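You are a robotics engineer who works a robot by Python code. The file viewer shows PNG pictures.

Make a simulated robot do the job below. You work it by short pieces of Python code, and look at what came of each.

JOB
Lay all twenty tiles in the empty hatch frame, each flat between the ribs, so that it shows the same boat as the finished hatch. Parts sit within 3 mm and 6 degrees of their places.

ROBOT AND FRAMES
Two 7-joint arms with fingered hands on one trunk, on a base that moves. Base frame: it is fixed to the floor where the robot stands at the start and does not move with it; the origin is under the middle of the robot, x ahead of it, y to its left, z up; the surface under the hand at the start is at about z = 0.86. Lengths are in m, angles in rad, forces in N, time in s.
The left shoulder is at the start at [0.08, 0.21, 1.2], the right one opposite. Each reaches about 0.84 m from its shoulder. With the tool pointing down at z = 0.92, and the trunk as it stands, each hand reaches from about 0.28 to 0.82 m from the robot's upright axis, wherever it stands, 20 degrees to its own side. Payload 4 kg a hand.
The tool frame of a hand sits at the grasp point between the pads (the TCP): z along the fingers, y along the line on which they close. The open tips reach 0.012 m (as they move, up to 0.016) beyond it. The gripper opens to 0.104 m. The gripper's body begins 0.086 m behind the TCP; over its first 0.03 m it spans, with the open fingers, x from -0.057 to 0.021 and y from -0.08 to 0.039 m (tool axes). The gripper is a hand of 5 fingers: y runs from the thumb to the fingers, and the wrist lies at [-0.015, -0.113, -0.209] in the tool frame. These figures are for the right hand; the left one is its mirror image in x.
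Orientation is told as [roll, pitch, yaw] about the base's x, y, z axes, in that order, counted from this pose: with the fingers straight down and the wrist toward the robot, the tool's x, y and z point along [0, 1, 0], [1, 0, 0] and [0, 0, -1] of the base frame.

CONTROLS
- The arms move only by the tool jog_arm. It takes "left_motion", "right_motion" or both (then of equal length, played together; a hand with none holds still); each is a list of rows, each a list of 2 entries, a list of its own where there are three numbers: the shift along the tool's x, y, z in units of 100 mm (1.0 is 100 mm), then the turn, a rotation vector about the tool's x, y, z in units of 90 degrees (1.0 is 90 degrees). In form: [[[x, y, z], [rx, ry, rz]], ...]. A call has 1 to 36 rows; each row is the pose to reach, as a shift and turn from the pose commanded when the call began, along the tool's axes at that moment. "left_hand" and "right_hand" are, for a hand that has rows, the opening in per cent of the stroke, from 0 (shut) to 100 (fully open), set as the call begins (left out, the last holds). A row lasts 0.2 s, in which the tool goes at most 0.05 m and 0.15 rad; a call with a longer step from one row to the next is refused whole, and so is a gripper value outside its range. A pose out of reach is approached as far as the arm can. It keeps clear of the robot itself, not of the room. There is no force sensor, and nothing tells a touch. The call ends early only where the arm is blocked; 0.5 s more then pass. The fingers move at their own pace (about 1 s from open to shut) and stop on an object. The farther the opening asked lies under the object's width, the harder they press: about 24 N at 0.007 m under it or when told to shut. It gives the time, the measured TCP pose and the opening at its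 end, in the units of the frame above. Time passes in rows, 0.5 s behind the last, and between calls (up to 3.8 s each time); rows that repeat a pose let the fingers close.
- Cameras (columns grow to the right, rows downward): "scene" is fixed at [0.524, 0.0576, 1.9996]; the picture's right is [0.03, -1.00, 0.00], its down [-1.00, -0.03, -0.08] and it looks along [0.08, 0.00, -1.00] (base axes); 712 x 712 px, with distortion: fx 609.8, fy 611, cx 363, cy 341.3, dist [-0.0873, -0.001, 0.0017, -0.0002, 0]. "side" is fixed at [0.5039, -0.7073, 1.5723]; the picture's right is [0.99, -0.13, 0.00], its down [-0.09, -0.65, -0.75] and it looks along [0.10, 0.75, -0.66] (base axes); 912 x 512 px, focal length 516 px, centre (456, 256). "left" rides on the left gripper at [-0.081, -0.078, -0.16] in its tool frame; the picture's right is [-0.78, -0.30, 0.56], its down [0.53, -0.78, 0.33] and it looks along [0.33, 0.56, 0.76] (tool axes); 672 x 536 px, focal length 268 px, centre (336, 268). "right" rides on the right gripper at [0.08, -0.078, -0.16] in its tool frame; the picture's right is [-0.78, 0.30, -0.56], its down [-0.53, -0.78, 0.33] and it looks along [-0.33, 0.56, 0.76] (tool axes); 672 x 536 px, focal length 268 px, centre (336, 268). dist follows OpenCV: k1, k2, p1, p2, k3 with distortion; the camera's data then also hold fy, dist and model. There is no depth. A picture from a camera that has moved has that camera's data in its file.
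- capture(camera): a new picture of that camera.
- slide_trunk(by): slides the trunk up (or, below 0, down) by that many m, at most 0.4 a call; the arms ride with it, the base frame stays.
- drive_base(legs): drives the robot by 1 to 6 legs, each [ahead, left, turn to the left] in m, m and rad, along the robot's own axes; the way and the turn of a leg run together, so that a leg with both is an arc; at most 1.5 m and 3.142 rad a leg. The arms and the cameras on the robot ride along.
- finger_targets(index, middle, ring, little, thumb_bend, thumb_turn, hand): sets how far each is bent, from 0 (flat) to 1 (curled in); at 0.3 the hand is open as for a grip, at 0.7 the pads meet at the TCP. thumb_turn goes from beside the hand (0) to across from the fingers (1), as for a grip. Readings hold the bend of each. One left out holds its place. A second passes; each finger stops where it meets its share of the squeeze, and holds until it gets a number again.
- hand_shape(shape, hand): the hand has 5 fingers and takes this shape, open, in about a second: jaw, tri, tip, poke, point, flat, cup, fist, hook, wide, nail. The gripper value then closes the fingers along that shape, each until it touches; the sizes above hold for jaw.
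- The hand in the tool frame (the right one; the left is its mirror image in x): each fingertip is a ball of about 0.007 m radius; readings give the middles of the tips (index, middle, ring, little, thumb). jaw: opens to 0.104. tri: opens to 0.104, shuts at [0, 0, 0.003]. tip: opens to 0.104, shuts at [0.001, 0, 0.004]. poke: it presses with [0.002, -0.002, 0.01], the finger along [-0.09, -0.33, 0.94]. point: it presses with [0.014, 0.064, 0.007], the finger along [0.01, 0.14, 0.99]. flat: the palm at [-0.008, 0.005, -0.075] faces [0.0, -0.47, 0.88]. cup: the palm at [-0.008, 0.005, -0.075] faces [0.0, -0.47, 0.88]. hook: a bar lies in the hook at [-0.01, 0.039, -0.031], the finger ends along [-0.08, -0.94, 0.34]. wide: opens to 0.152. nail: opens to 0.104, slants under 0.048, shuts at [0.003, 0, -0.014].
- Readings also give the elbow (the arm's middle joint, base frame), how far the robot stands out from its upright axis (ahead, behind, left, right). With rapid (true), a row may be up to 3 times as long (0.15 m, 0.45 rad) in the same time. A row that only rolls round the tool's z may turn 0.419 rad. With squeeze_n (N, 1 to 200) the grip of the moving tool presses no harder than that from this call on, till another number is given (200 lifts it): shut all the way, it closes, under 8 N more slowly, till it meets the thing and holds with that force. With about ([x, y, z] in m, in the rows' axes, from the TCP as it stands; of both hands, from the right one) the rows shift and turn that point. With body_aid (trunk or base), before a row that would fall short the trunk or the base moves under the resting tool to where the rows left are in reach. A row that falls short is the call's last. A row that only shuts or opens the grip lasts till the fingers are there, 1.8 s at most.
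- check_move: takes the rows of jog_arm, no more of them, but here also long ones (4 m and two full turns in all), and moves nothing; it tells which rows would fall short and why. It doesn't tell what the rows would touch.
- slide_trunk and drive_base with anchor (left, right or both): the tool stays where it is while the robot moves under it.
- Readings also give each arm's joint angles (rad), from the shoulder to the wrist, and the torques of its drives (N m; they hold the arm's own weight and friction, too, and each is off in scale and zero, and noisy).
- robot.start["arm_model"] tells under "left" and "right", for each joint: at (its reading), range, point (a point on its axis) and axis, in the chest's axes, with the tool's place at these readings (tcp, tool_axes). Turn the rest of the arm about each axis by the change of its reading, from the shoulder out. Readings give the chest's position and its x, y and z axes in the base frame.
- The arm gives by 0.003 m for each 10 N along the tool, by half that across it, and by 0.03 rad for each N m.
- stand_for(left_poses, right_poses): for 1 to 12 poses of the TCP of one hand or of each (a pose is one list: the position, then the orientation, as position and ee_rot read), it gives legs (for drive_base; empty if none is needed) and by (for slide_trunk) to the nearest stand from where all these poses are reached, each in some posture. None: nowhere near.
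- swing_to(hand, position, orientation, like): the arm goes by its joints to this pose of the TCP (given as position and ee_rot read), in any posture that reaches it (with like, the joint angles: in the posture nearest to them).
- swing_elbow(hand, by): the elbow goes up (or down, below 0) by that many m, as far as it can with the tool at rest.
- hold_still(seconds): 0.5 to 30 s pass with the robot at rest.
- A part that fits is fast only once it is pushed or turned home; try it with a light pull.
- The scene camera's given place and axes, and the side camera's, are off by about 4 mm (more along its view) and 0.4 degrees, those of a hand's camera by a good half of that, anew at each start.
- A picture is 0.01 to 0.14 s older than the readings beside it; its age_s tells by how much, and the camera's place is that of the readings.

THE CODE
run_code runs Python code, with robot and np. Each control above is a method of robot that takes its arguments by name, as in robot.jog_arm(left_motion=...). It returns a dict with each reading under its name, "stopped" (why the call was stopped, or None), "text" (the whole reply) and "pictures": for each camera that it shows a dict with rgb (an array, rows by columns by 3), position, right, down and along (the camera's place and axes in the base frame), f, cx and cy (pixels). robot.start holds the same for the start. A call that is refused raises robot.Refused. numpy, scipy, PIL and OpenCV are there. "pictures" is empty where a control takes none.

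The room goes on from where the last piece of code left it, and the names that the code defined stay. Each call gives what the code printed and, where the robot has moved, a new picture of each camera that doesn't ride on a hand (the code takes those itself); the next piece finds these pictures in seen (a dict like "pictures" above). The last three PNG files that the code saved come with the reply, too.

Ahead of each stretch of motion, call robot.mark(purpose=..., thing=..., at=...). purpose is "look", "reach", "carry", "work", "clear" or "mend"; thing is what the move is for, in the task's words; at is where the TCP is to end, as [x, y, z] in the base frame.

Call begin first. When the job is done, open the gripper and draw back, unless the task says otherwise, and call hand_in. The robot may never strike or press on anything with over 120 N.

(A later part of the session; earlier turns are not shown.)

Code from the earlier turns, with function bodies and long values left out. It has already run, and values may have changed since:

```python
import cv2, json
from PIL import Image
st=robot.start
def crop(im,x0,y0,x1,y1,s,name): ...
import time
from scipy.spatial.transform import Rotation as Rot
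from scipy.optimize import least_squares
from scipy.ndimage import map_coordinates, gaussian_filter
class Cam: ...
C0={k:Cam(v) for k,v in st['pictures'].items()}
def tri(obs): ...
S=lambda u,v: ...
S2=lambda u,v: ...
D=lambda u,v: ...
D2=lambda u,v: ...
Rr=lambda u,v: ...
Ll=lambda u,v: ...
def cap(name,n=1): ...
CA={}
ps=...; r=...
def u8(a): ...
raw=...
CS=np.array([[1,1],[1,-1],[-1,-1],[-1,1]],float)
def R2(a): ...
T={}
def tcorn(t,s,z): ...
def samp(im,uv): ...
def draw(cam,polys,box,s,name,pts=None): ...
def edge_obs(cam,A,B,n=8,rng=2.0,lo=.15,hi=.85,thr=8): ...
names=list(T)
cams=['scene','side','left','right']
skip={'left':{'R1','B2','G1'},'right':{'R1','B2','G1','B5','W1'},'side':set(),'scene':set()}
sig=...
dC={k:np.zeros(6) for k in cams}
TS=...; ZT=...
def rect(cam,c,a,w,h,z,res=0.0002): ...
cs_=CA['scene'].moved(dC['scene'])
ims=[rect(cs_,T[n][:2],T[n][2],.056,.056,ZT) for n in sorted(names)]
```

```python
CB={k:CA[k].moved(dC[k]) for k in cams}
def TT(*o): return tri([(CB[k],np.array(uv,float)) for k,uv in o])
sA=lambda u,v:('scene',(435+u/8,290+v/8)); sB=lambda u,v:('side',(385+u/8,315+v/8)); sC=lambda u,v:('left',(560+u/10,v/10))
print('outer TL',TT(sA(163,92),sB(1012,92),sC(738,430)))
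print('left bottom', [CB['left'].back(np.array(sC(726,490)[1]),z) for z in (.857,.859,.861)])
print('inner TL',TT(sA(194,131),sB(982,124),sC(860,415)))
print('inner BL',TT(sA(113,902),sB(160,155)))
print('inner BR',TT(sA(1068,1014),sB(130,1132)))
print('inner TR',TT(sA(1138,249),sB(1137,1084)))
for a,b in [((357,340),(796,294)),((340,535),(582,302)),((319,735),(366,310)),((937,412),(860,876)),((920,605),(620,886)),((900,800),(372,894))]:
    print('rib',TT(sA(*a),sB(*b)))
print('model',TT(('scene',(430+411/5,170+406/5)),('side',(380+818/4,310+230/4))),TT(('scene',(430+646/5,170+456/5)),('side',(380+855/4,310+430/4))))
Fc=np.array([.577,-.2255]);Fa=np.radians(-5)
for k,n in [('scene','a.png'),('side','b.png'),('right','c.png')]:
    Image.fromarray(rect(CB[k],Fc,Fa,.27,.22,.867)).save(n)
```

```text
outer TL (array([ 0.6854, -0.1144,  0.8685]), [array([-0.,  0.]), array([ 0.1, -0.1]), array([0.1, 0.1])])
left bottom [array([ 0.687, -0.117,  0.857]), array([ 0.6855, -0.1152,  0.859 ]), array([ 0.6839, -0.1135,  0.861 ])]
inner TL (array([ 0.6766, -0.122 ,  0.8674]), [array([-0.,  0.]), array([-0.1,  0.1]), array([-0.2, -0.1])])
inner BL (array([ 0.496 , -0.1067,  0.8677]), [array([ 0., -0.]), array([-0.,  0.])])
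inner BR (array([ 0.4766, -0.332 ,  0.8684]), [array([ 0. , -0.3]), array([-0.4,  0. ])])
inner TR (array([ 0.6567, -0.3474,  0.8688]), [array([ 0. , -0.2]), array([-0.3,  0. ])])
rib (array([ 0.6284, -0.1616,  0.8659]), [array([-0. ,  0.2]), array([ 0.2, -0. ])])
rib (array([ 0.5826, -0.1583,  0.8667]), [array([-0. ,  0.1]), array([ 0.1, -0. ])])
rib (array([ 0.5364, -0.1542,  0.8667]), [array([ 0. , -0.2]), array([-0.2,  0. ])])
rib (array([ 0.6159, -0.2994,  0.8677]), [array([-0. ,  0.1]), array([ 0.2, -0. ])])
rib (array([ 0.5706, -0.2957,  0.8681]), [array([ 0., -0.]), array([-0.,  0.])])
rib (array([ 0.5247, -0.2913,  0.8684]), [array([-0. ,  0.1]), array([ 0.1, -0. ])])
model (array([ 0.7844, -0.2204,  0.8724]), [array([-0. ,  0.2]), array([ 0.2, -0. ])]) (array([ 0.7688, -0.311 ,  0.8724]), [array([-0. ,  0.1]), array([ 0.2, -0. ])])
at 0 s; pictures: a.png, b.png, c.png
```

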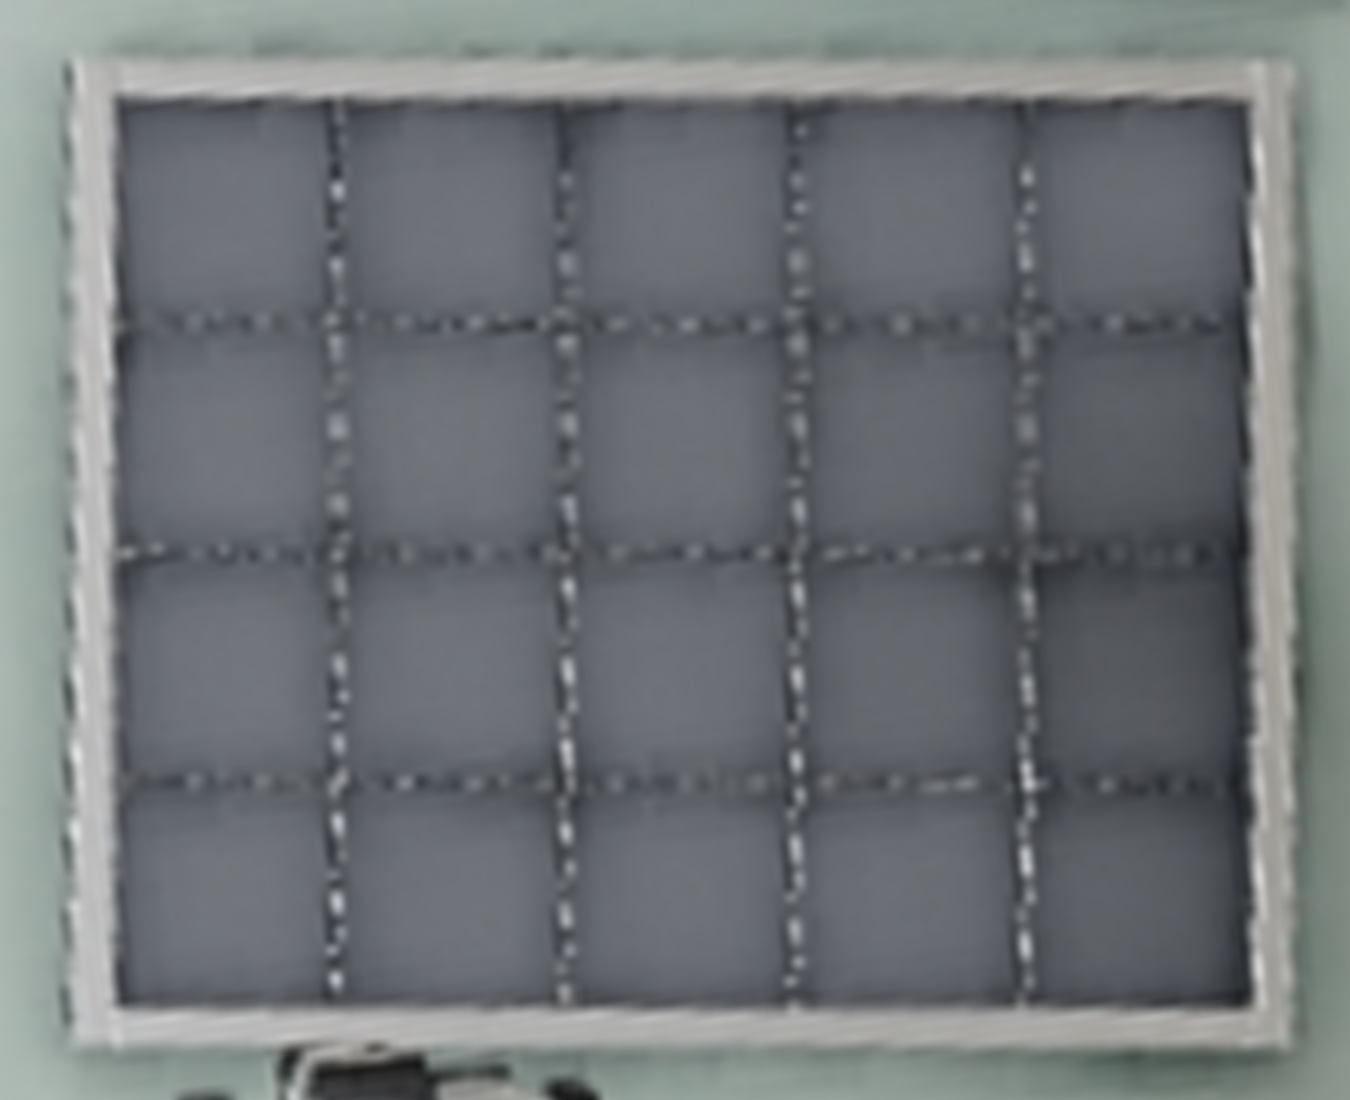

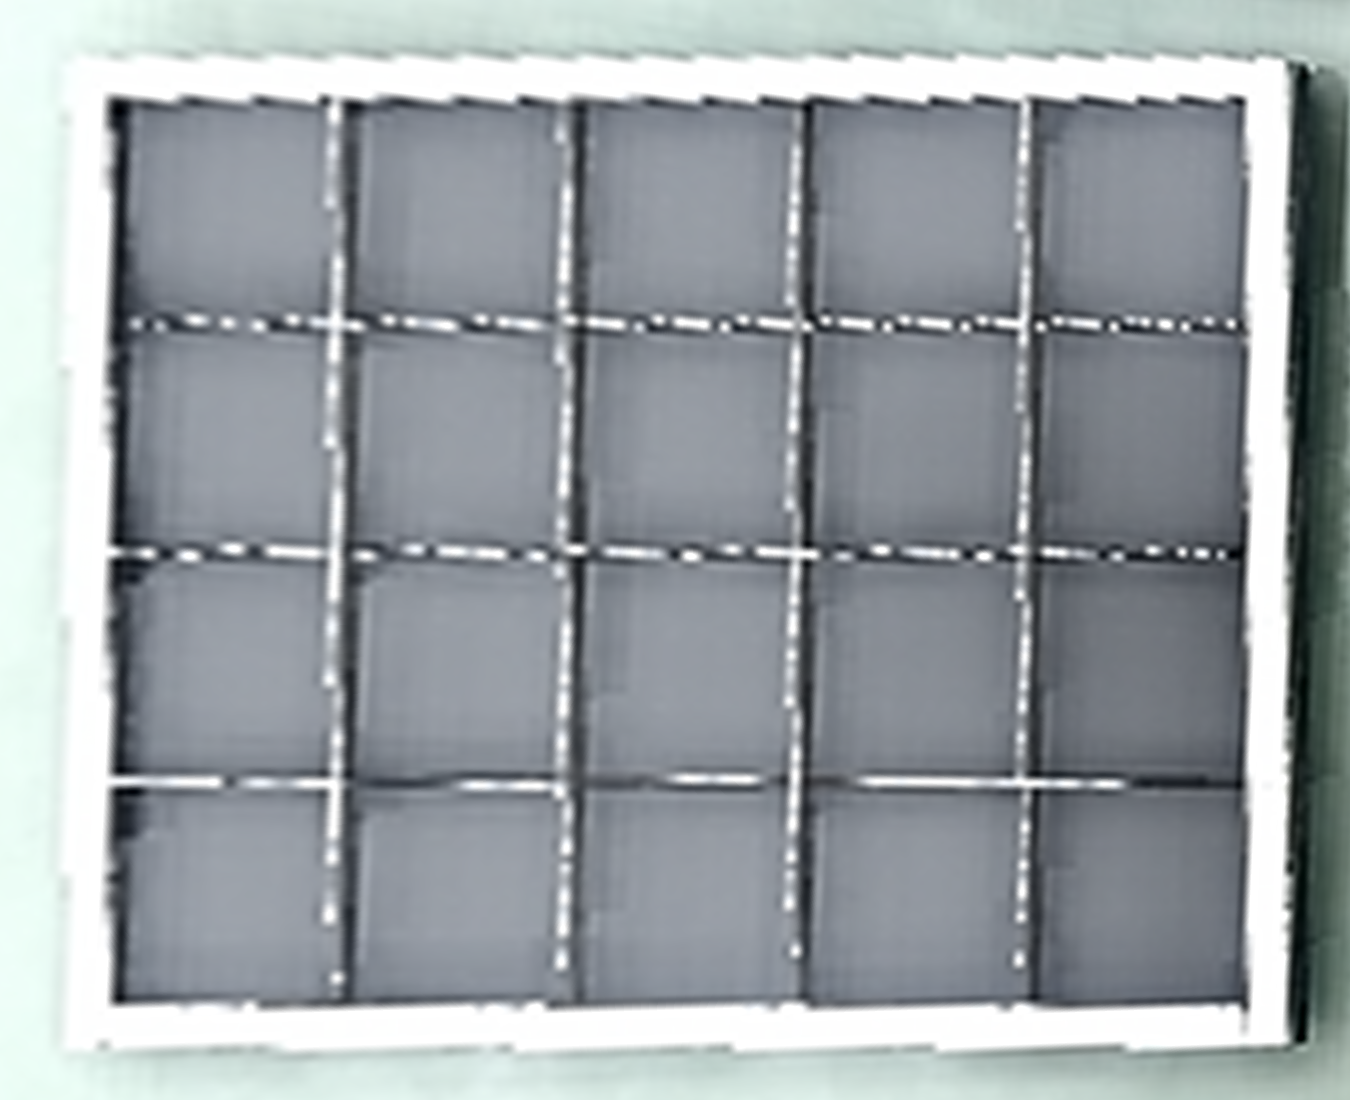

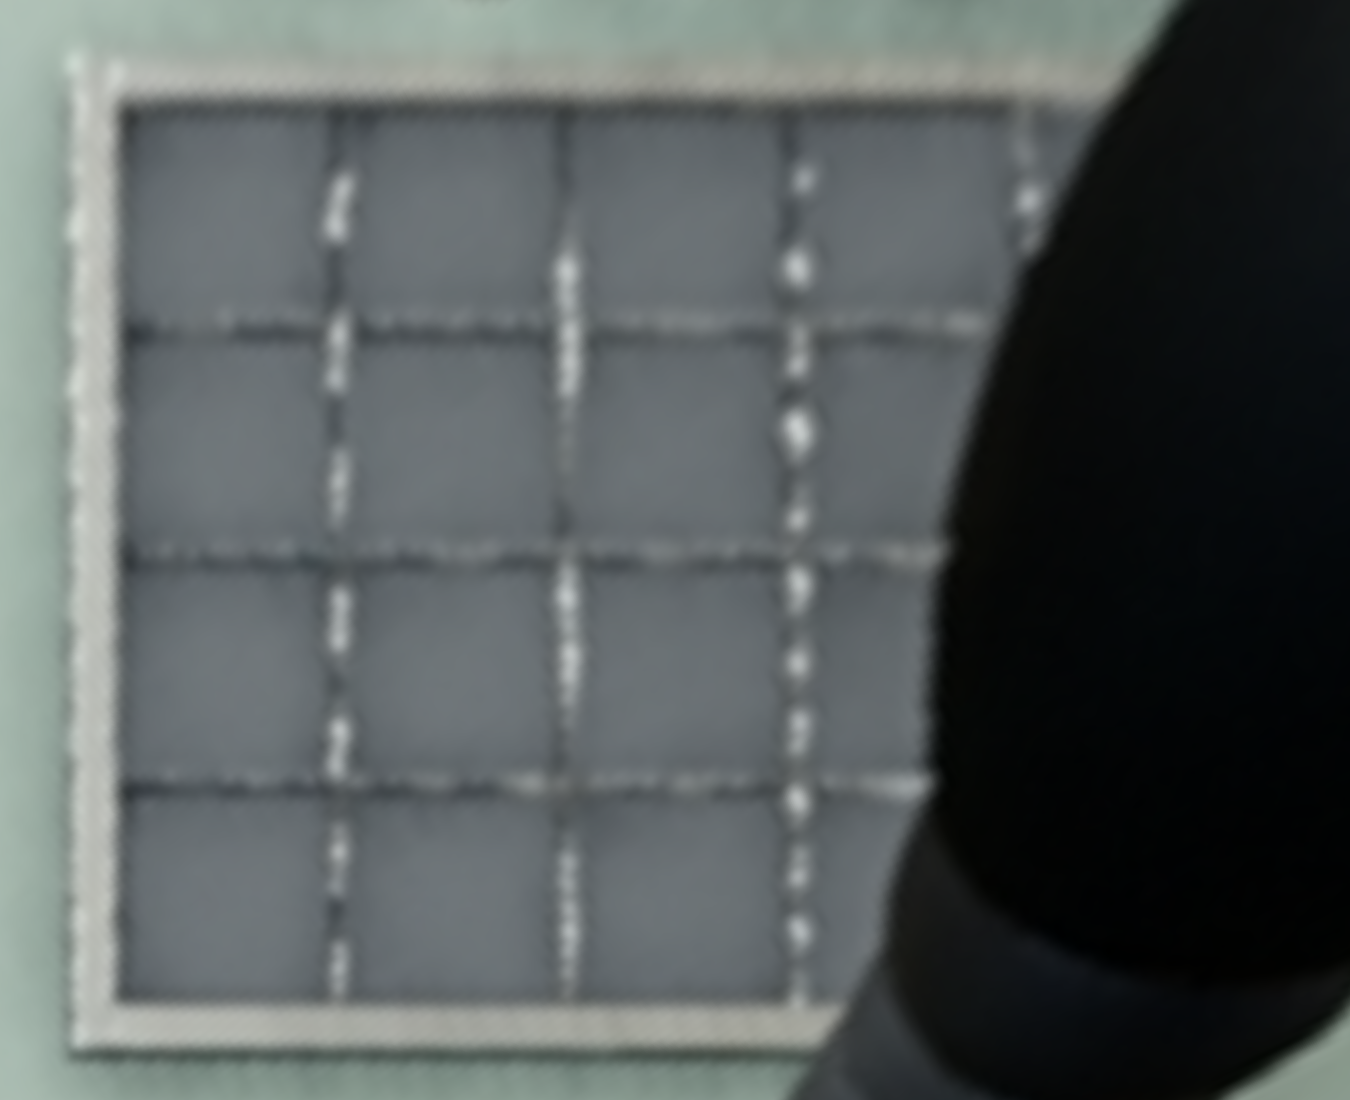

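```python
Fc=np.array([.577,-.2255])+R2(Fa)@np.array([-.00066,-.00154]); PITCH=.046
def cell(r,c): return Fc+R2(Fa)@np.array([(1.5-r)*PITCH,(2-c)*PITCH])
AM=st['arm_model']
R0=np.array([[0,1,0],[1,0,0],[0,0,-1.]]).T
def Rt(rpy): return Rot.from_euler('xyz',rpy).as_matrix()@R0
def rod(a,t):
    K=np.array([[0,-a[2],a[1]],[a[2],0,-a[0]],[-a[1],a[0],0]]); return np.eye(3)+np.sin(t)*K+(1-np.cos(t))*K@K
AMn={h:dict(at=np.array(m['at']),rng=np.array(m['range']),pt=np.array(m['point']),ax=np.array(m['axis'])/np.linalg.norm(m['axis'],axis=1)[:,None],tcp=np.array(m['tcp']),R=np.array(m['tool_axes']).T) for h,m in AM.items()}
def fk(h,q):
    m=AMn[h]; R=np.eye(3); t=np.zeros(3); pts=[];axs=[]
    for i in range(7):
        pts.append(R@m['pt'][i]+t); axs.append(R@m['ax'][i])
        Ri=rod(m['ax'][i],q[i]-m['at'][i]); t=R@(m['pt'][i]-Ri@m['pt'][i])+t; R=R@Ri
    return R@m['tcp']+t,R@m['R'],np.array(pts),np.array(axs)
def ik(h,p,R,q0,it=60,marg=.05,center=0.0):
    m=AMn[h]; q=np.array(q0,float); lo,hi=m['rng'][:,0]+marg,m['rng'][:,1]-marg
    for k in range(it):
        pp,RR,pts,axs=fk(h,q); e=np.r_[p-pp,.25*Rot.from_matrix(R@RR.T).as_rotvec()]
        if np.linalg.norm(e)<2e-4 and k>(8 if center else 0): break
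        J=np.vstack([np.cross(axs,pp-pts).T,.25*axs.T]); free=np.ones(7)
        for _ in range(3):
            Jf=J*free; Jp=Jf.T@np.linalg.inv(Jf@Jf.T+1e-4*np.eye(6)); dq=Jp@e
            if center:
                u=(q-(lo+hi)/2)/((hi-lo)/2); dq+=(np.eye(7)-Jp@Jf)@(-center*u**5*free)
            bad=((q<=lo+1e-9)&(dq<0))|((q>=hi-1e-9)&(dq>0))
            if not bad.any(): break
            free[bad]=0
        dq*=min(1,.3/np.abs(dq).max()); q=np.clip(q+dq,lo,hi)
    return q,np.linalg.norm(e)
print(fk('left',np.zeros(7))[2],fk('left',np.zeros(7))[3])
for k,n in [('left','a.png'),('right','b.png')]:
    Image.fromarray(cv2.resize(u8(CA[k].rgb),None,fx=2,fy=2,interpolation=cv2.INTER_CUBIC)).save(n)
crop(u8(CA['side'].rgb),150,60,820,512,2.2,'c.png')
print('lint roller end',TT(('scene',(396,106)),('side',(679,249)),('right',(327,104)),('left',(425,22))))
print('cloth corner',TT(('scene',(294,110)),('right',(258,52)),('left',(359,98))),TT(('scene',(146,75)),('left',(272,158))))
print('basket',TT(('right',(170,297)),('left',(602,257))))
print('orange',TT(('right',(166,345)),('left',(571,321))))
for uv in [(30,342),(380,415),(620,463)]: print('table edge',CB['scene'].back(np.array(uv,float),.86))
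for uv in [(346,476),(400,477),(292,520),(292,592)]: print('base',[CB['scene'].back(np.array(uv,float),z) for z in(.2,.3)])
```

```text
[[ 0.0772  0.208   0.0706]
 [ 0.0774  0.2081  0.0006]
 [ 0.0775  0.2082 -0.0894]
 [ 0.058   0.2086 -0.2995]
 [ 0.0783  0.2088 -0.3954]
 [ 0.0787  0.2092 -0.5994]
 [ 0.0788  0.2093 -0.6694]] [[-0.0022 -0.0016  1.    ]
 [ 0.0001 -1.     -0.0016]
 [-0.0021 -0.0017  1.    ]
 [ 0.     -1.     -0.0017]
 [-0.0022 -0.0018  1.    ]
 [ 0.0001 -1.     -0.0017]
 [-0.0022 -0.0017  1.    ]]
lint roller end (array([1.0493, 0.0091, 0.9026]), [array([-0.4,  0.5]), array([-0.1,  0.6]), array([ 0.4, -0.1]), array([-0.5, -0.2])])
cloth corner (array([1.0486, 0.2053, 0.8769]), [array([-0.4, -0. ]), array([-0.1,  0.8]), array([-0.2, -0.7])]) (array([1.1144, 0.4974, 0.8844]), [array([0.9, 0. ]), array([-0.5,  0.3])])
basket (array([0.4897, 0.0448, 0.6923]), [array([-0.9,  1.1]), array([-1.1, -1.3])])
orange (array([ 0.4952,  0.0043, -0.0546]), [array([ 0., -0.]), array([0., 0.])])
table edge [0.585  0.7008 0.86  ]
table edge [0.4691 0.021  0.86  ]
table edge [ 0.3911 -0.436   0.86  ]
base [array([0.257 , 0.0958, 0.2   ]), array([0.2717, 0.0935, 0.3   ])]
base [array([ 0.2589, -0.0625,  0.2   ]), array([ 0.2735, -0.056 ,  0.3   ])]
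base [array([0.1238, 0.2497, 0.2   ]), array([0.1459, 0.2389, 0.3   ])]
base [array([-0.0858,  0.2429,  0.2   ]), array([-0.0521,  0.2325,  0.3   ])]
at 0 s; pictures: a.png, b.png, c.png
```

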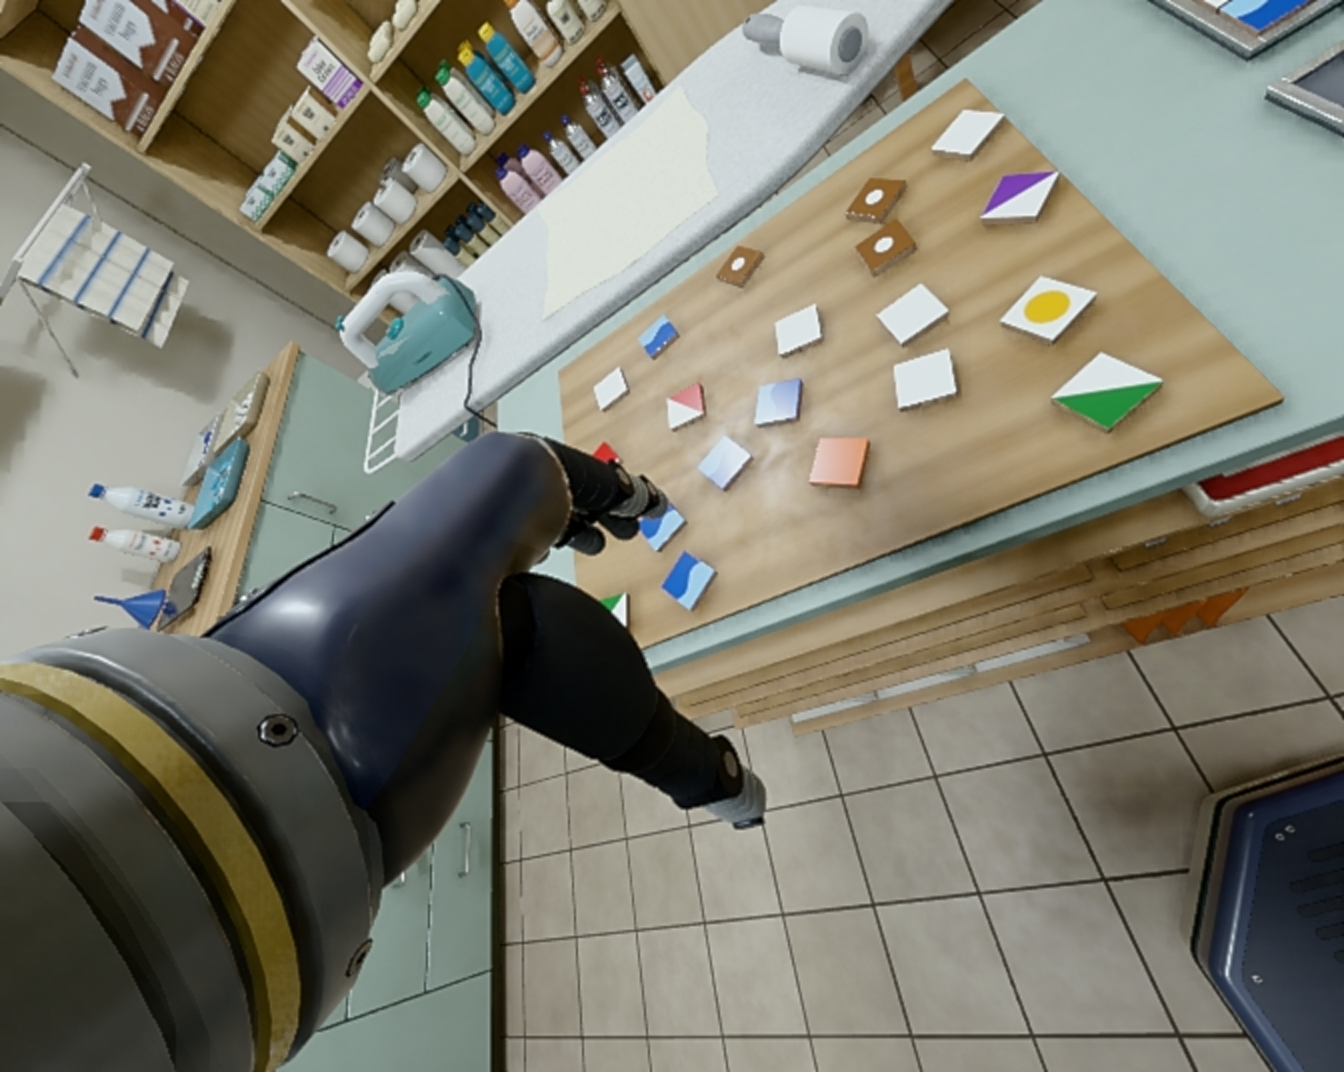

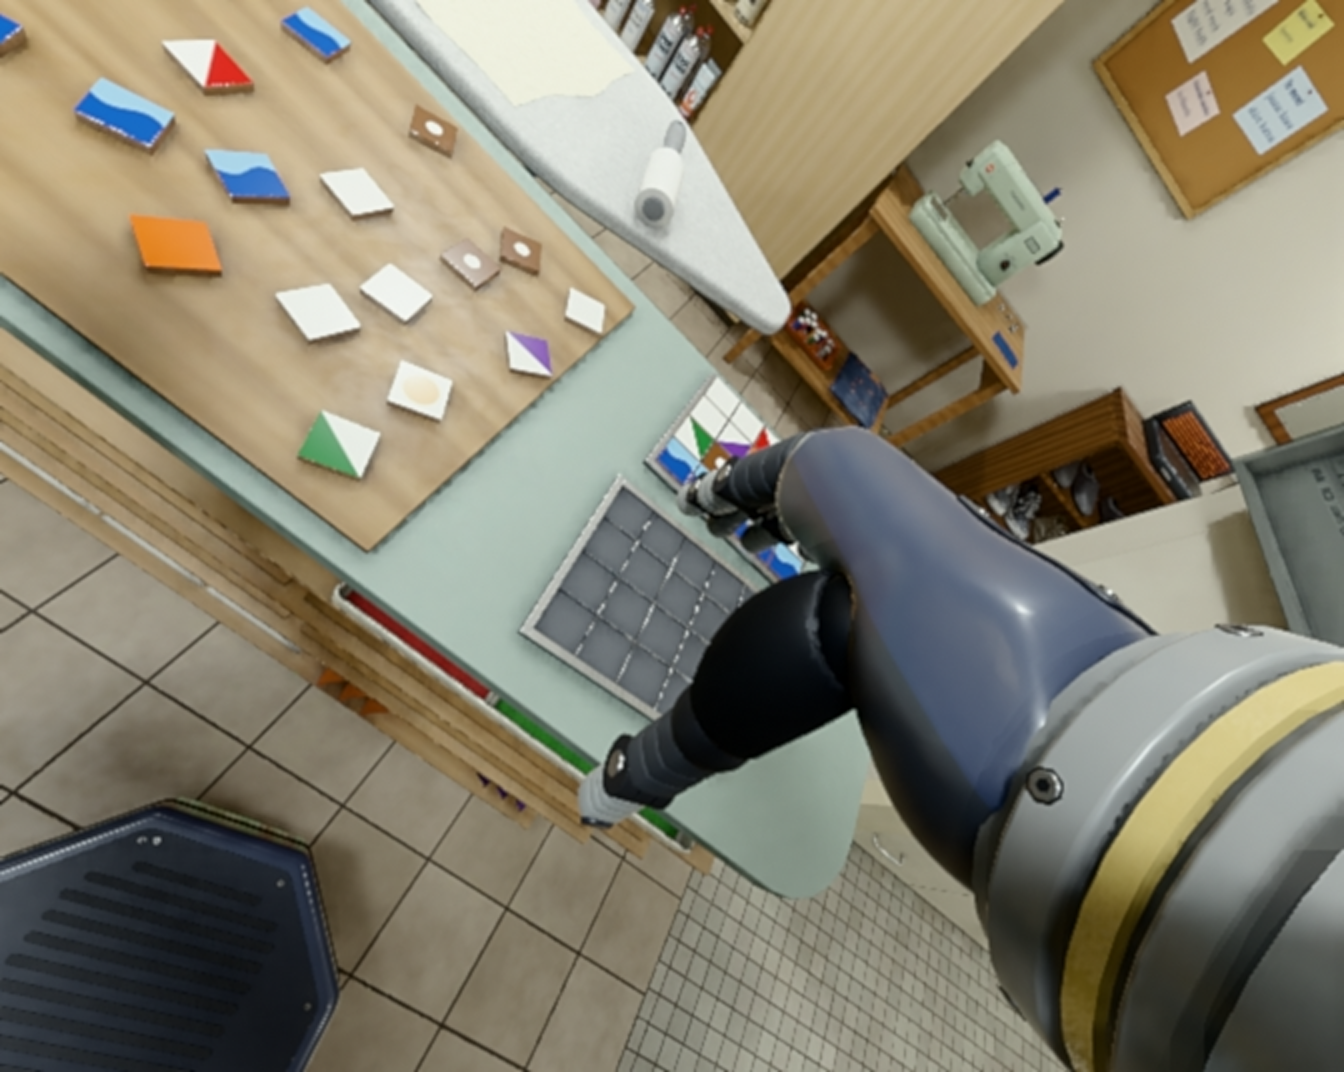

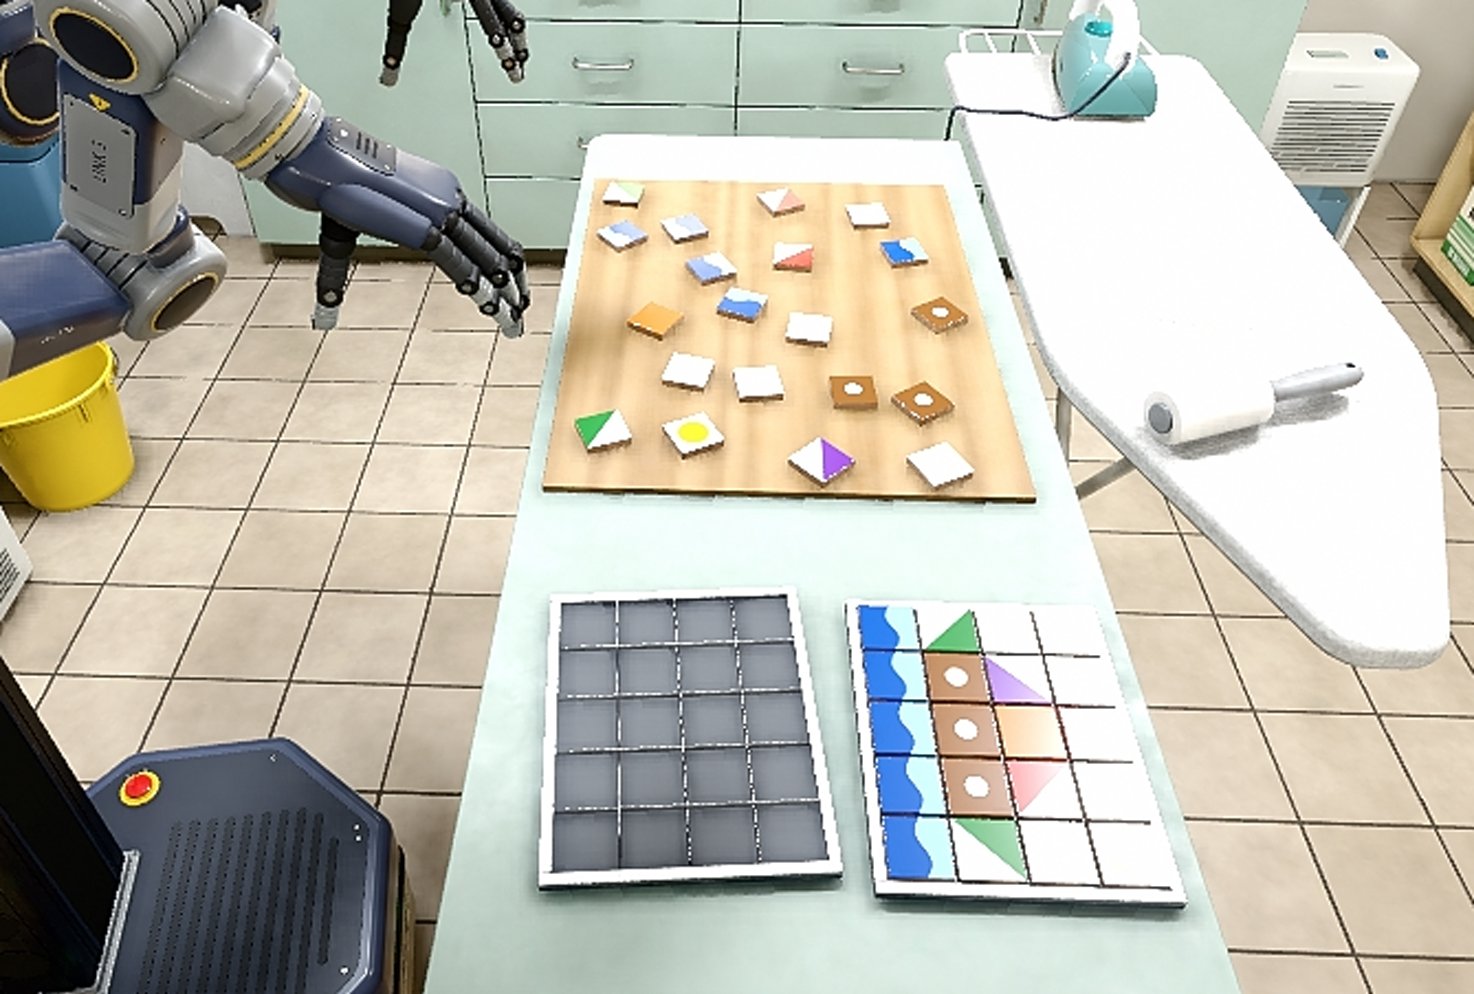

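```python
def tochest(B,p,R):
    Rz=Rot.from_euler('z',B[2]).as_matrix(); return Rz.T@(p-np.array([B[0],B[1],B[3]])),Rz.T@R
QN={'left':np.array([.3,1.0,.3,1.2,-.3,-1.0,0]),'right':np.array([-.3,1.0,-.3,1.2,.3,-1.0,0])}
def yawrange(h,B,xy,z=.885):
    sh=np.array(B[:2])+R2(B[2])@np.array([.077,.21 if h=='left' else -.21]); d=xy-sh; y0=np.round(np.degrees(np.arctan2(d[1],d[0]))/10)*10
    best=None
    for q0 in [AMn[h]['at'],QN[h]]:
        q,e=ik(h,*tochest(B,np.r_[xy,z],Rt([0,0,np.radians(y0)])),q0,150,center=.1)
        if e<1e-3: best=q;break
    if best is None: return None
    out=[]
    for sg in(-1,1):
        q=best;y=y0
        while abs(y-y0)<200:
            q2,e=ik(h,*tochest(B,np.r_[xy,z],Rt([0,0,np.radians(y+sg*10)])),q,40,center=.1)
            if e>1e-3: break
            q=q2;y+=sg*10
        out.append(int(y))
    return out
hd=np.radians(-9.7); nrm=np.array([np.cos(hd),np.sin(hd)]); tan=np.array([-np.sin(hd),np.cos(hd)])
t0=time.time()
for h,lat,hh,zz in [('left',0.05,-9.7,1.2),('left',0.05,-9.7,1.3),('left',0.05,-9.7,1.4),('left',0.05,-40,1.3),('right',0.25,-9.7,1.3),('right',0.15,35,1.3)]:
    B=[*(nrm*.15+tan*lat),np.radians(hh),zz]
    print(h,np.round(B,2),{n:yawrange(h,B,T[n][:2]) for n in ['W1','B1','H1','W2','R1','R2','B2','B5','P','G1','G2']},{rc:yawrange(h,B,cell(*rc)) for rc in [(0,0),(0,4),(3,0),(3,4),(0,2),(1,3)]})
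print(time.time()-t0)
```

```text
left [ 0.16  0.02 -0.17  1.2 ] {'W1': [-10, 70], 'B1': [-20, 60], 'H1': [-40, 60], 'W2': [-80, 50], 'R1': [-40, 110], 'R2': [-80, 130], 'B2': [-140, 200], 'B5': [-170, 230], 'P': [-140, 110], 'G1': [-130, 210], 'G2': [-220, 180]} {(0, 0): [-150, 80], (0, 4): [-90, 0], (3, 0): [-250, 70], (3, 4): [-140, 30], (0, 2): [-120, 40], (1, 3): [-130, 30]}
left [ 0.16  0.02 -0.17  1.3 ] {'W1': [10, 40], 'B1': [0, 40], 'H1': [-20, 40], 'W2': [-70, 40], 'R1': [-30, 100], 'R2': [-70, 110], 'B2': [-100, 180], 'B5': [-160, 220], 'P': [-120, 90], 'G1': [-90, 190], 'G2': [-220, 180]} {(0, 0): [-130, 60], (0, 4): [-80, -20], (3, 0): [-240, 120], (3, 4): [-130, 10], (0, 2): [-110, 20], (1, 3): [-110, 20]}
left [ 0.16  0.02 -0.17  1.4 ] {'W1': None, 'B1': None, 'H1': None, 'W2': [-30, 10], 'R1': [0, 70], 'R2': [-40, 90], 'B2': [-70, 140], 'B5': [-130, 200], 'P': [-100, 70], 'G1': [-50, 150], 'G2': [-220, 90]} {(0, 0): [-110, 40], (0, 4): None, (3, 0): [-100, 60], (3, 4): [-110, -10], (0, 2): [-80, 0], (1, 3): [-90, -10]}
left [ 0.16  0.02 -0.7   1.3 ] {'W1': [-10, 80], 'B1': [-30, 90], 'H1': [-50, 90], 'W2': [-110, 100], 'R1': [-30, 120], 'R2': [-80, 150], 'B2': [-120, 210], 'B5': [-50, 240], 'P': [-210, 170], 'G1': [-70, 190], 'G2': [-210, 100]} {(0, 0): [-230, 140], (0, 4): [-140, 40], (3, 0): [-260, 140], (3, 4): [-200, 70], (0, 2): [-180, 90], (1, 3): [-180, 80]}
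right [ 0.19  0.22 -0.17  1.3 ] {'W1': None, 'B1': None, 'H1': None, 'W2': [-60, 50], 'R1': None, 'R2': [10, 40], 'B2': [-10, 80], 'B5': [-30, 120], 'P': [-110, 100], 'G1': [20, 80], 'G2': [-30, 220]} {(0, 0): [-190, 150], (0, 4): [-150, 60], (3, 0): [-220, 180], (3, 4): [-230, 140], (0, 2): [-170, 90], (1, 3): [-200, 110]}
right [0.17 0.12 0.61 1.3 ] {'W1': None, 'B1': [10, 50], 'H1': [-40, 70], 'W2': [-130, 120], 'R1': [20, 60], 'R2': [-40, 110], 'B2': [-40, 130], 'B5': [-60, 160], 'P': [-190, 200], 'G1': [-10, 120], 'G2': [-100, 170]} {(0, 0): [-220, 180], (0, 4): [-230, 130], (3, 0): [-130, 160], (3, 4): [-270, 130], (0, 2): [-230, 80], (1, 3): [-250, 150]}
30.634283304214478
at 0 s; pictures: none, as the robot has not moved
```

```python
for h,lat,hh,zz in [('right',0.25,40,1.3),('right',0.25,55,1.3),('right',0.3,40,1.3),('right',0.2,55,1.3),('right',0.25,45,1.25),('left',0.05,-40,1.25),('left',0.1,-50,1.3),('left',0.05,-50,1.3),('left',0.1,-40,1.25)]:
    B=[*(nrm*.15+tan*lat),np.radians(hh),zz]
    print(h,lat,hh,np.round(B,2),{n:yawrange(h,B,T[n][:2]) for n in ['W1','B1','H1','W2','R1','R2','B2','B5','P','G1','G2']},{rc:yawrange(h,B,cell(*rc)) for rc in [(0,0),(0,4),(3,0),(3,4),(0,2),(1,3)]})
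```

```text
right 0.25 40 [0.19 0.22 0.7  1.3 ] {'W1': [-30, 80], 'B1': [-50, 90], 'H1': [-80, 90], 'W2': [-150, 110], 'R1': [-50, 120], 'R2': [-100, 150], 'B2': [-120, 220], 'B5': [-130, 250], 'P': [-210, 190], 'G1': [-70, 180], 'G2': [-120, 190]} {(0, 0): [-240, 60], (0, 4): [-180, 40], (3, 0): [-260, 140], (3, 4): [-250, 40], (0, 2): [-230, 100], (1, 3): [-230, 100]}
right 0.25 55 [0.19 0.22 0.96 1.3 ] {'W1': [-60, 100], 'B1': [-80, 100], 'H1': [-100, 100], 'W2': [-170, 110], 'R1': [-80, 140], 'R2': [-150, 210], 'B2': [-140, 240], 'B5': [-150, 250], 'P': [-220, 180], 'G1': [-120, 240], 'G2': [-120, 170]} {(0, 0): [-130, 140], (0, 4): [-160, -20], (3, 0): [-270, 130], (3, 4): [-200, 30], (0, 2): [-210, 40], (1, 3): [-200, 0]}
right 0.3 40 [0.2  0.27 0.7  1.3 ] {'W1': [-50, 90], 'B1': [-70, 100], 'H1': [-100, 100], 'W2': [-160, 100], 'R1': [-70, 130], 'R2': [-140, 200], 'B2': [-140, 240], 'B5': [-150, 250], 'P': [-220, 180], 'G1': [-110, 240], 'G2': [-120, 180]} {(0, 0): [-240, 50], (0, 4): [-160, 10], (3, 0): [-270, 130], (3, 4): [-210, 0], (0, 2): [-210, 80], (1, 3): [-200, 40]}
right 0.2 55 [0.18 0.17 0.96 1.3 ] {'W1': [-40, 90], 'B1': [-60, 90], 'H1': [-90, 100], 'W2': [-170, 130], 'R1': [-50, 120], 'R2': [-120, 170], 'B2': [-130, 230], 'B5': [-130, 260], 'P': [-210, 190], 'G1': [-80, 190], 'G2': [-110, 190]} {(0, 0): [-240, 150], (0, 4): [-180, 10], (3, 0): [-260, 140], (3, 4): [-220, 80], (0, 2): [-230, 90], (1, 3): [-210, 110]}
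right 0.25 45 [0.19 0.22 0.79 1.25] {'W1': [-50, 100], 'B1': [-70, 100], 'H1': [-100, 110], 'W2': [-180, 140], 'R1': [-60, 130], 'R2': [-140, 200], 'B2': [-140, 240], 'B5': [-140, 260], 'P': [-220, 180], 'G1': [-110, 230], 'G2': [-110, 190]} {(0, 0): [-240, 30], (0, 4): [-180, 30], (3, 0): [-260, 110], (3, 4): [-240, 10], (0, 2): [-230, 90], (1, 3): [-240, 90]}
left 0.05 -40 [ 0.16  0.02 -0.7   1.25] {'W1': [-20, 90], 'B1': [-40, 90], 'H1': [-60, 100], 'W2': [-120, 110], 'R1': [-40, 130], 'R2': [-90, 160], 'B2': [-140, 220], 'B5': [-30, 240], 'P': [-210, 170], 'G1': [-80, 210], 'G2': [-210, 90]} {(0, 0): [-240, 150], (0, 4): [-150, 50], (3, 0): [-260, 140], (3, 4): [-220, 90], (0, 2): [-200, 110], (1, 3): [-200, 90]}
left 0.1 -50 [ 0.16  0.07 -0.87  1.3 ] {'W1': [-20, 100], 'B1': [-40, 100], 'H1': [-70, 100], 'W2': [-130, 110], 'R1': [-40, 130], 'R2': [-100, 170], 'B2': [-70, 220], 'B5': [-30, 250], 'P': [-220, 170], 'G1': [-70, 220], 'G2': [-220, 100]} {(0, 0): [-240, 140], (0, 4): [-140, 40], (3, 0): [-260, 140], (3, 4): [-200, 60], (0, 2): [-180, 90], (1, 3): [-180, 70]}
left 0.05 -50 [ 0.16  0.02 -0.87  1.3 ] {'W1': [0, 80], 'B1': [-20, 90], 'H1': [-50, 100], 'W2': [-120, 120], 'R1': [-20, 120], 'R2': [-70, 150], 'B2': [-90, 200], 'B5': [-90, 240], 'P': [-210, 180], 'G1': [-20, 180], 'G2': [-200, 100]} {(0, 0): [-240, 150], (0, 4): [-160, 60], (3, 0): [-260, 70], (3, 4): [-250, 100], (0, 2): [-230, 120], (1, 3): [-230, 110]}
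left 0.1 -40 [ 0.16  0.07 -0.7   1.25] {'W1': [-40, 100], 'B1': [-50, 100], 'H1': [-70, 100], 'W2': [-120, 100], 'R1': [-60, 140], 'R2': [-130, 190], 'B2': [-60, 230], 'B5': [-30, 250], 'P': [-220, 160], 'G1': [-40, 230], 'G2': [-180, 90]} {(0, 0): [-230, 130], (0, 4): [-130, 30], (3, 0): [-260, 70], (3, 4): [-180, 50], (0, 2): [-170, 70], (1, 3): [-170, 60]}
at 0 s; pictures: none, as the robot has not moved
```

```python
def rows_from(p0,Rc,poses):
    return [[(Rc.T@(p-p0)/.1).tolist(),(Rot.from_matrix(Rc.T@R).as_rotvec()/(np.pi/2)).tolist()] for p,R in poses]
B=[.16,.05,np.radians(-42),1.25]
def hyp(B,xy,z,yaw):
    p,R=tochest(B,np.r_[xy,z],Rt([0,0,np.radians(yaw)])); return p+np.array([0,0,1.2005]),R
pL=np.array(st['left_position']);RL=Rt(st['left_ee_rot'])
def chk(way):
    r=robot.check_move(left_motion=rows_from(pL,RL,[hyp(B,*w) for w in way])); return r
def mid(a,b): return (np.array(a)+np.array(b))/2
r=chk([(T['W5'][:2],.95,-24),(T['W5'][:2],.885,-24),(cell(0,4),.885,-5),(T['R1'][:2],.885,106.7),(mid(T['R1'][:2],cell(1,3)),.93,5),(cell(1,3),.885,-95),(T['W1'][:2],.885,-1.8),(cell(0,0),.885,-5)])
print(r)
r=chk([(T['W5'][:2],.885,-24),(cell(3,4),.885,-95),(T['W4'][:2],.93,10),(T['B5'][:2],.885,118.8),(T['W4'][:2],.93,10),(cell(3,0),.885,-95),(T['B1'][:2],.885,5)])
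print(r['text'])
r=chk([(T['W5'][:2],.885,-24),(cell(3,4),.885,-95),(T['W4'][:2],.93,10),(T['B2'][:2],.885,104.5),(T['W4'][:2],.93,10),(cell(3,2),.885,-95),(T['P'][:2],.885,34.5),(cell(1,1),.885,-95)])
print(r['text'])
```

```text
{'stopped': None, 'text': 'every row is in reach\nleft fingertips at the last pose, as now bent (base frame): [[0.544, 0.218, 0.834], [0.535, 0.232, 0.833], [0.525, 0.246, 0.837], [0.514, 0.256, 0.856], [0.447, 0.152, 0.834]]', 'every row is in reach': '', 'left fingertips at the last pose, as now bent (base frame)': [[0.544, 0.218, 0.834], [0.535, 0.232, 0.833], [0.525, 0.246, 0.837], [0.514, 0.256, 0.856], [0.447, 0.152, 0.834]], 'pictures': {}}
every row is in reach
left fingertips at the last pose, as now bent (base frame): [[0.399, 0.771, 0.835], [0.388, 0.783, 0.834], [0.376, 0.795, 0.838], [0.363, 0.803, 0.857], [0.315, 0.689, 0.836]]
every row is in reach
left fingertips at the last pose, as now bent (base frame): [[0.515, 0.073, 0.833], [0.529, 0.083, 0.832], [0.543, 0.092, 0.836], [0.554, 0.103, 0.856], [0.45, 0.17, 0.834]]
at 0 s; pictures: scene, side
```

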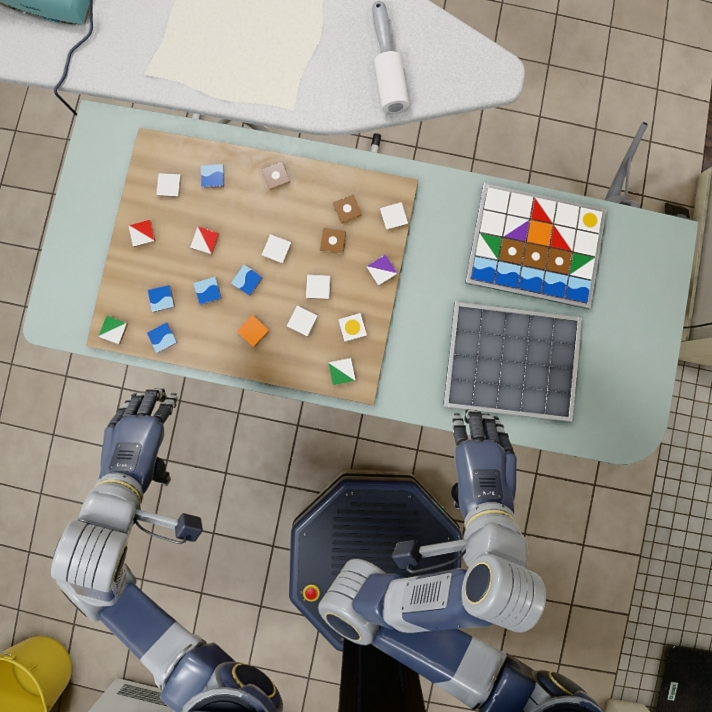

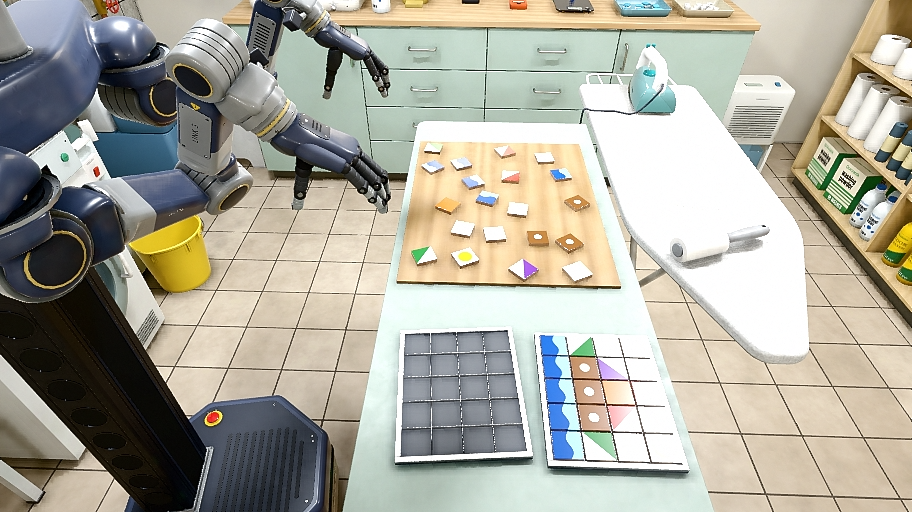

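```python
def ease(n):
    u=np.arange(1,n+1)/n; return u*u*(3-2*u)
pR=np.array(st['right_position']);RR_=Rt(st['right_ee_rot'])
tg=np.array([.33,-.42,1.05]); 
poses=[(pR+(tg-pR)*u,Rt([0,0,np.radians(-25)*u])) for u in ease(12)]
rows=rows_from(pR,RR_,poses)
ck=robot.check_move(right_motion=rows); print(ck['text'])
if 'every row is in reach' in ck:
    robot.mark(purpose='clear',thing='right hand, out of the way of the hatch frame',at=tg.tolist())
    r=robot.jog_arm(right_motion=rows); print(r['stopped'],r['right_position'],r['right_elbow'])
    robot.mark(purpose='reach',thing='tiles',at=[0.708,0.011,1.17])
    # an arc that ends at (0.16,0.05), turned by -42 deg
    r=robot.drive_base(legs=[[0.15,0.05,float(np.radians(-42))]]); print(r['text'])
```

```text
every row is in reach
right fingertips at the last pose, as now bent (base frame): [[0.384, -0.44, 1.047], [0.378, -0.456, 1.046], [0.371, -0.471, 1.05], [0.363, -0.484, 1.069], [0.276, -0.396, 1.048]]
None [0.3288, -0.4218, 1.0524] [0.3633, -0.1221, 1.2501]
t: 6.4
left_position: [0.7044, -0.0384, 1.1215]
left_ee_rot: [-0.002, 0.004, -0.72]
left_finger_gap: 0.1038
left_shape: jaw
left_bend: [0.3, 0.3, 0.3, 0.3, 0.3, 0.97]
left_fingertips: [[-0.0059, 0.0575, 0.0033], [0.0113, 0.0598, 0.0037], [0.0277, 0.0596, -0.0001], [0.0428, 0.0572, -0.0188], [-0.0004, -0.0586, 0.0024]]
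left_joint angles: [1.063, 1.196, -0.581, 1.934, 1.061, -2.014, 0.325]
left_joint torques: [0.35, 10.89, 3.89, 0.87, -0.12, 0.9, 0.07]
left_elbow: [0.608, 0.1993, 1.0745]
right_position: [0.1268, -0.5385, 1.0517]
right_ee_rot: [0.002, 0.001, -1.157]
right_finger_gap: 0.1036
right_shape: jaw
right_bend: [0.3, 0.3, 0.3, 0.3, 0.3, 0.97]
right_fingertips: [[0.0056, 0.0579, 0.0028], [-0.0109, 0.059, 0.0038], [-0.0288, 0.0598, -0.0001], [-0.0433, 0.0565, -0.0192], [-0.0002, -0.0595, 0.0026]]
right_joint angles: [-0.223, 1.759, 1.363, 2.215, -1.196, -1.62, -1.548]
right_joint torques: [0.88, 7.57, -4.69, -2.27, 0.99, -0.03, -0.15]
right_elbow: [0.3463, -0.3389, 1.251]
trunk travel left (down, up): [-0.575, 0.265]
robot x, y, heading: [0.154, -0.0021, -0.721]
stands out: [0.511, 0.27, 0.527, 0.494]
chest position: [0.1596, -0.008, 1.2001]
chest axes: [[0.7517, -0.6595, -0.0028], [0.6595, 0.7517, -0.0006], [0.0025, -0.0014, 1.0]]
at 6 s; pictures: scene, side
```

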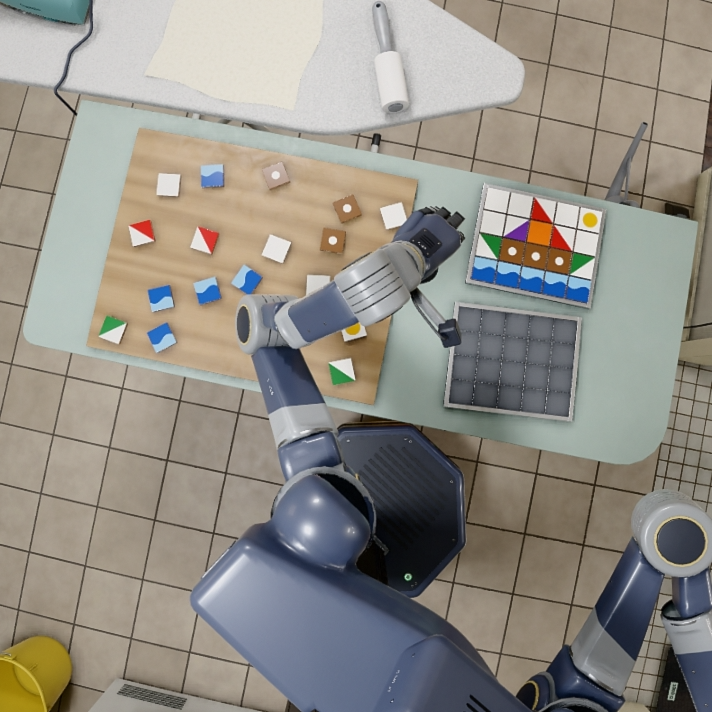

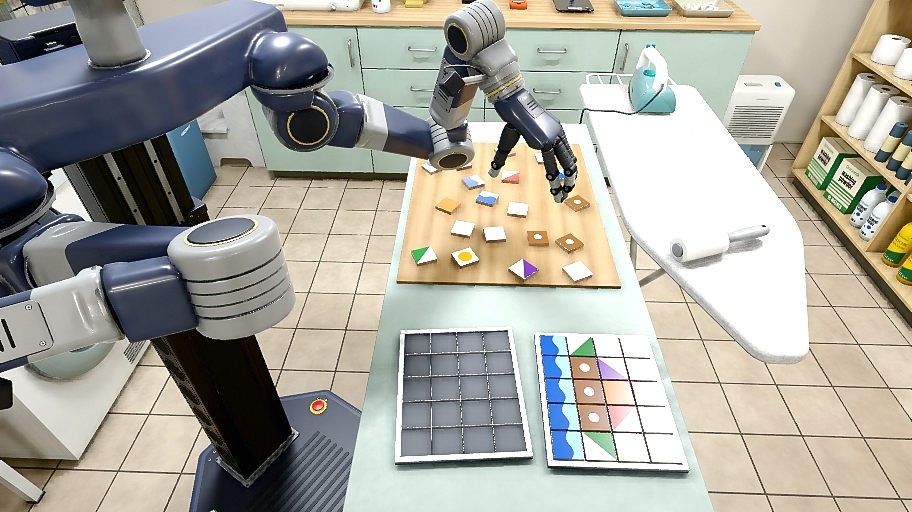

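```python
rd=r
c1,_,_=cap('left',1); views=[('start',CA['left']),('stand',c1)]
robot.mark(purpose='reach',thing='sun tile',at=[float(T['S'][0]),float(T['S'][1]),0.91])
rd=robot.hand_shape(shape='tri',hand='left'); 
for k in ['left_position','left_ee_rot','left_fingertips','left_finger_gap','left_bend']: print(k,rd[k])
pc=np.array(rd['left_position']); Rc=Rt(rd['left_ee_rot'])
def P3(xy,z,yaw): return np.r_[xy,z],Rt([0,0,np.radians(yaw)])
def chk(way): return robot.check_move(left_motion=rows_from(pc,Rc,[P3(*w) for w in way]))['text'].split('left fingertips')[0]
print(chk([(T['S'][:2],.885,17.7),(cell(0,4),.885,-5),(T['W4'][:2],.93,40),(T['R1'][:2],.885,106.7),(T['W4'][:2],.93,5),(cell(1,3),.885,-95),(T['W1'][:2],.885,-1.8),(cell(0,0),.885,-5)]))
print(chk([(T['S'][:2],.885,17.7),(cell(2,4),.885,-5),(cell(2,4),.93,-5),(T['G1'][:2],.885,-18),(cell(2,3),.885,-5),(T['B1'][:2],.885,5),(cell(3,4),.885,-5),(cell(3,4),.93,-5)]))
print(chk([(T['S'][:2],.885,17.7),(cell(3,4),.885,-95),(T['W4'][:2],.93,10),(T['B5'][:2],.885,118.8),(T['W4'][:2],.93,10),(cell(3,0),.885,-95),(T['B1'][:2],.885,5)]))
draw(c1.moved(dC['left']),[tcorn(t,TS,ZT) for t in T.values()]+[tcorn(np.r_[cell(i,j),Fa],PITCH,.867) for i in range(4) for j in range(5)],(0,0,672,536),2.2,'a.png');
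```

```text
left_position [0.7055, -0.0372, 1.1221]
left_ee_rot [-0.002, 0.004, -0.719]
left_fingertips [[-0.0095, 0.0584, 0.0027], [0.0092, 0.059, 0.0043], [0.0249, -0.0065, -0.0498], [0.0367, -0.0087, -0.0559], [-0.0004, -0.0586, 0.0024]]
left_finger_gap 0.1021
left_bend [0.31, 0.3, 0.92, 0.92, 0.3, 0.97]
every row is in reach

left hand would fall short: row 4, 5 (row 4: the arm would meet the robot's body; short by 0.537 m and 0.14 rad; another posture of the arm reaches the last pose; with body_aid the robot looks for a place from which the rows are in reach)

left hand would fall short: row 3, 4, 5, 6, 7 (row 3: the arm would meet the robot's body; short by 0.007 m and 0.035 rad; another posture of the arm reaches the last pose; with body_aid the robot looks for a place from which the rows are in reach)
at 7 s; pictures: scene, side, a.png
```

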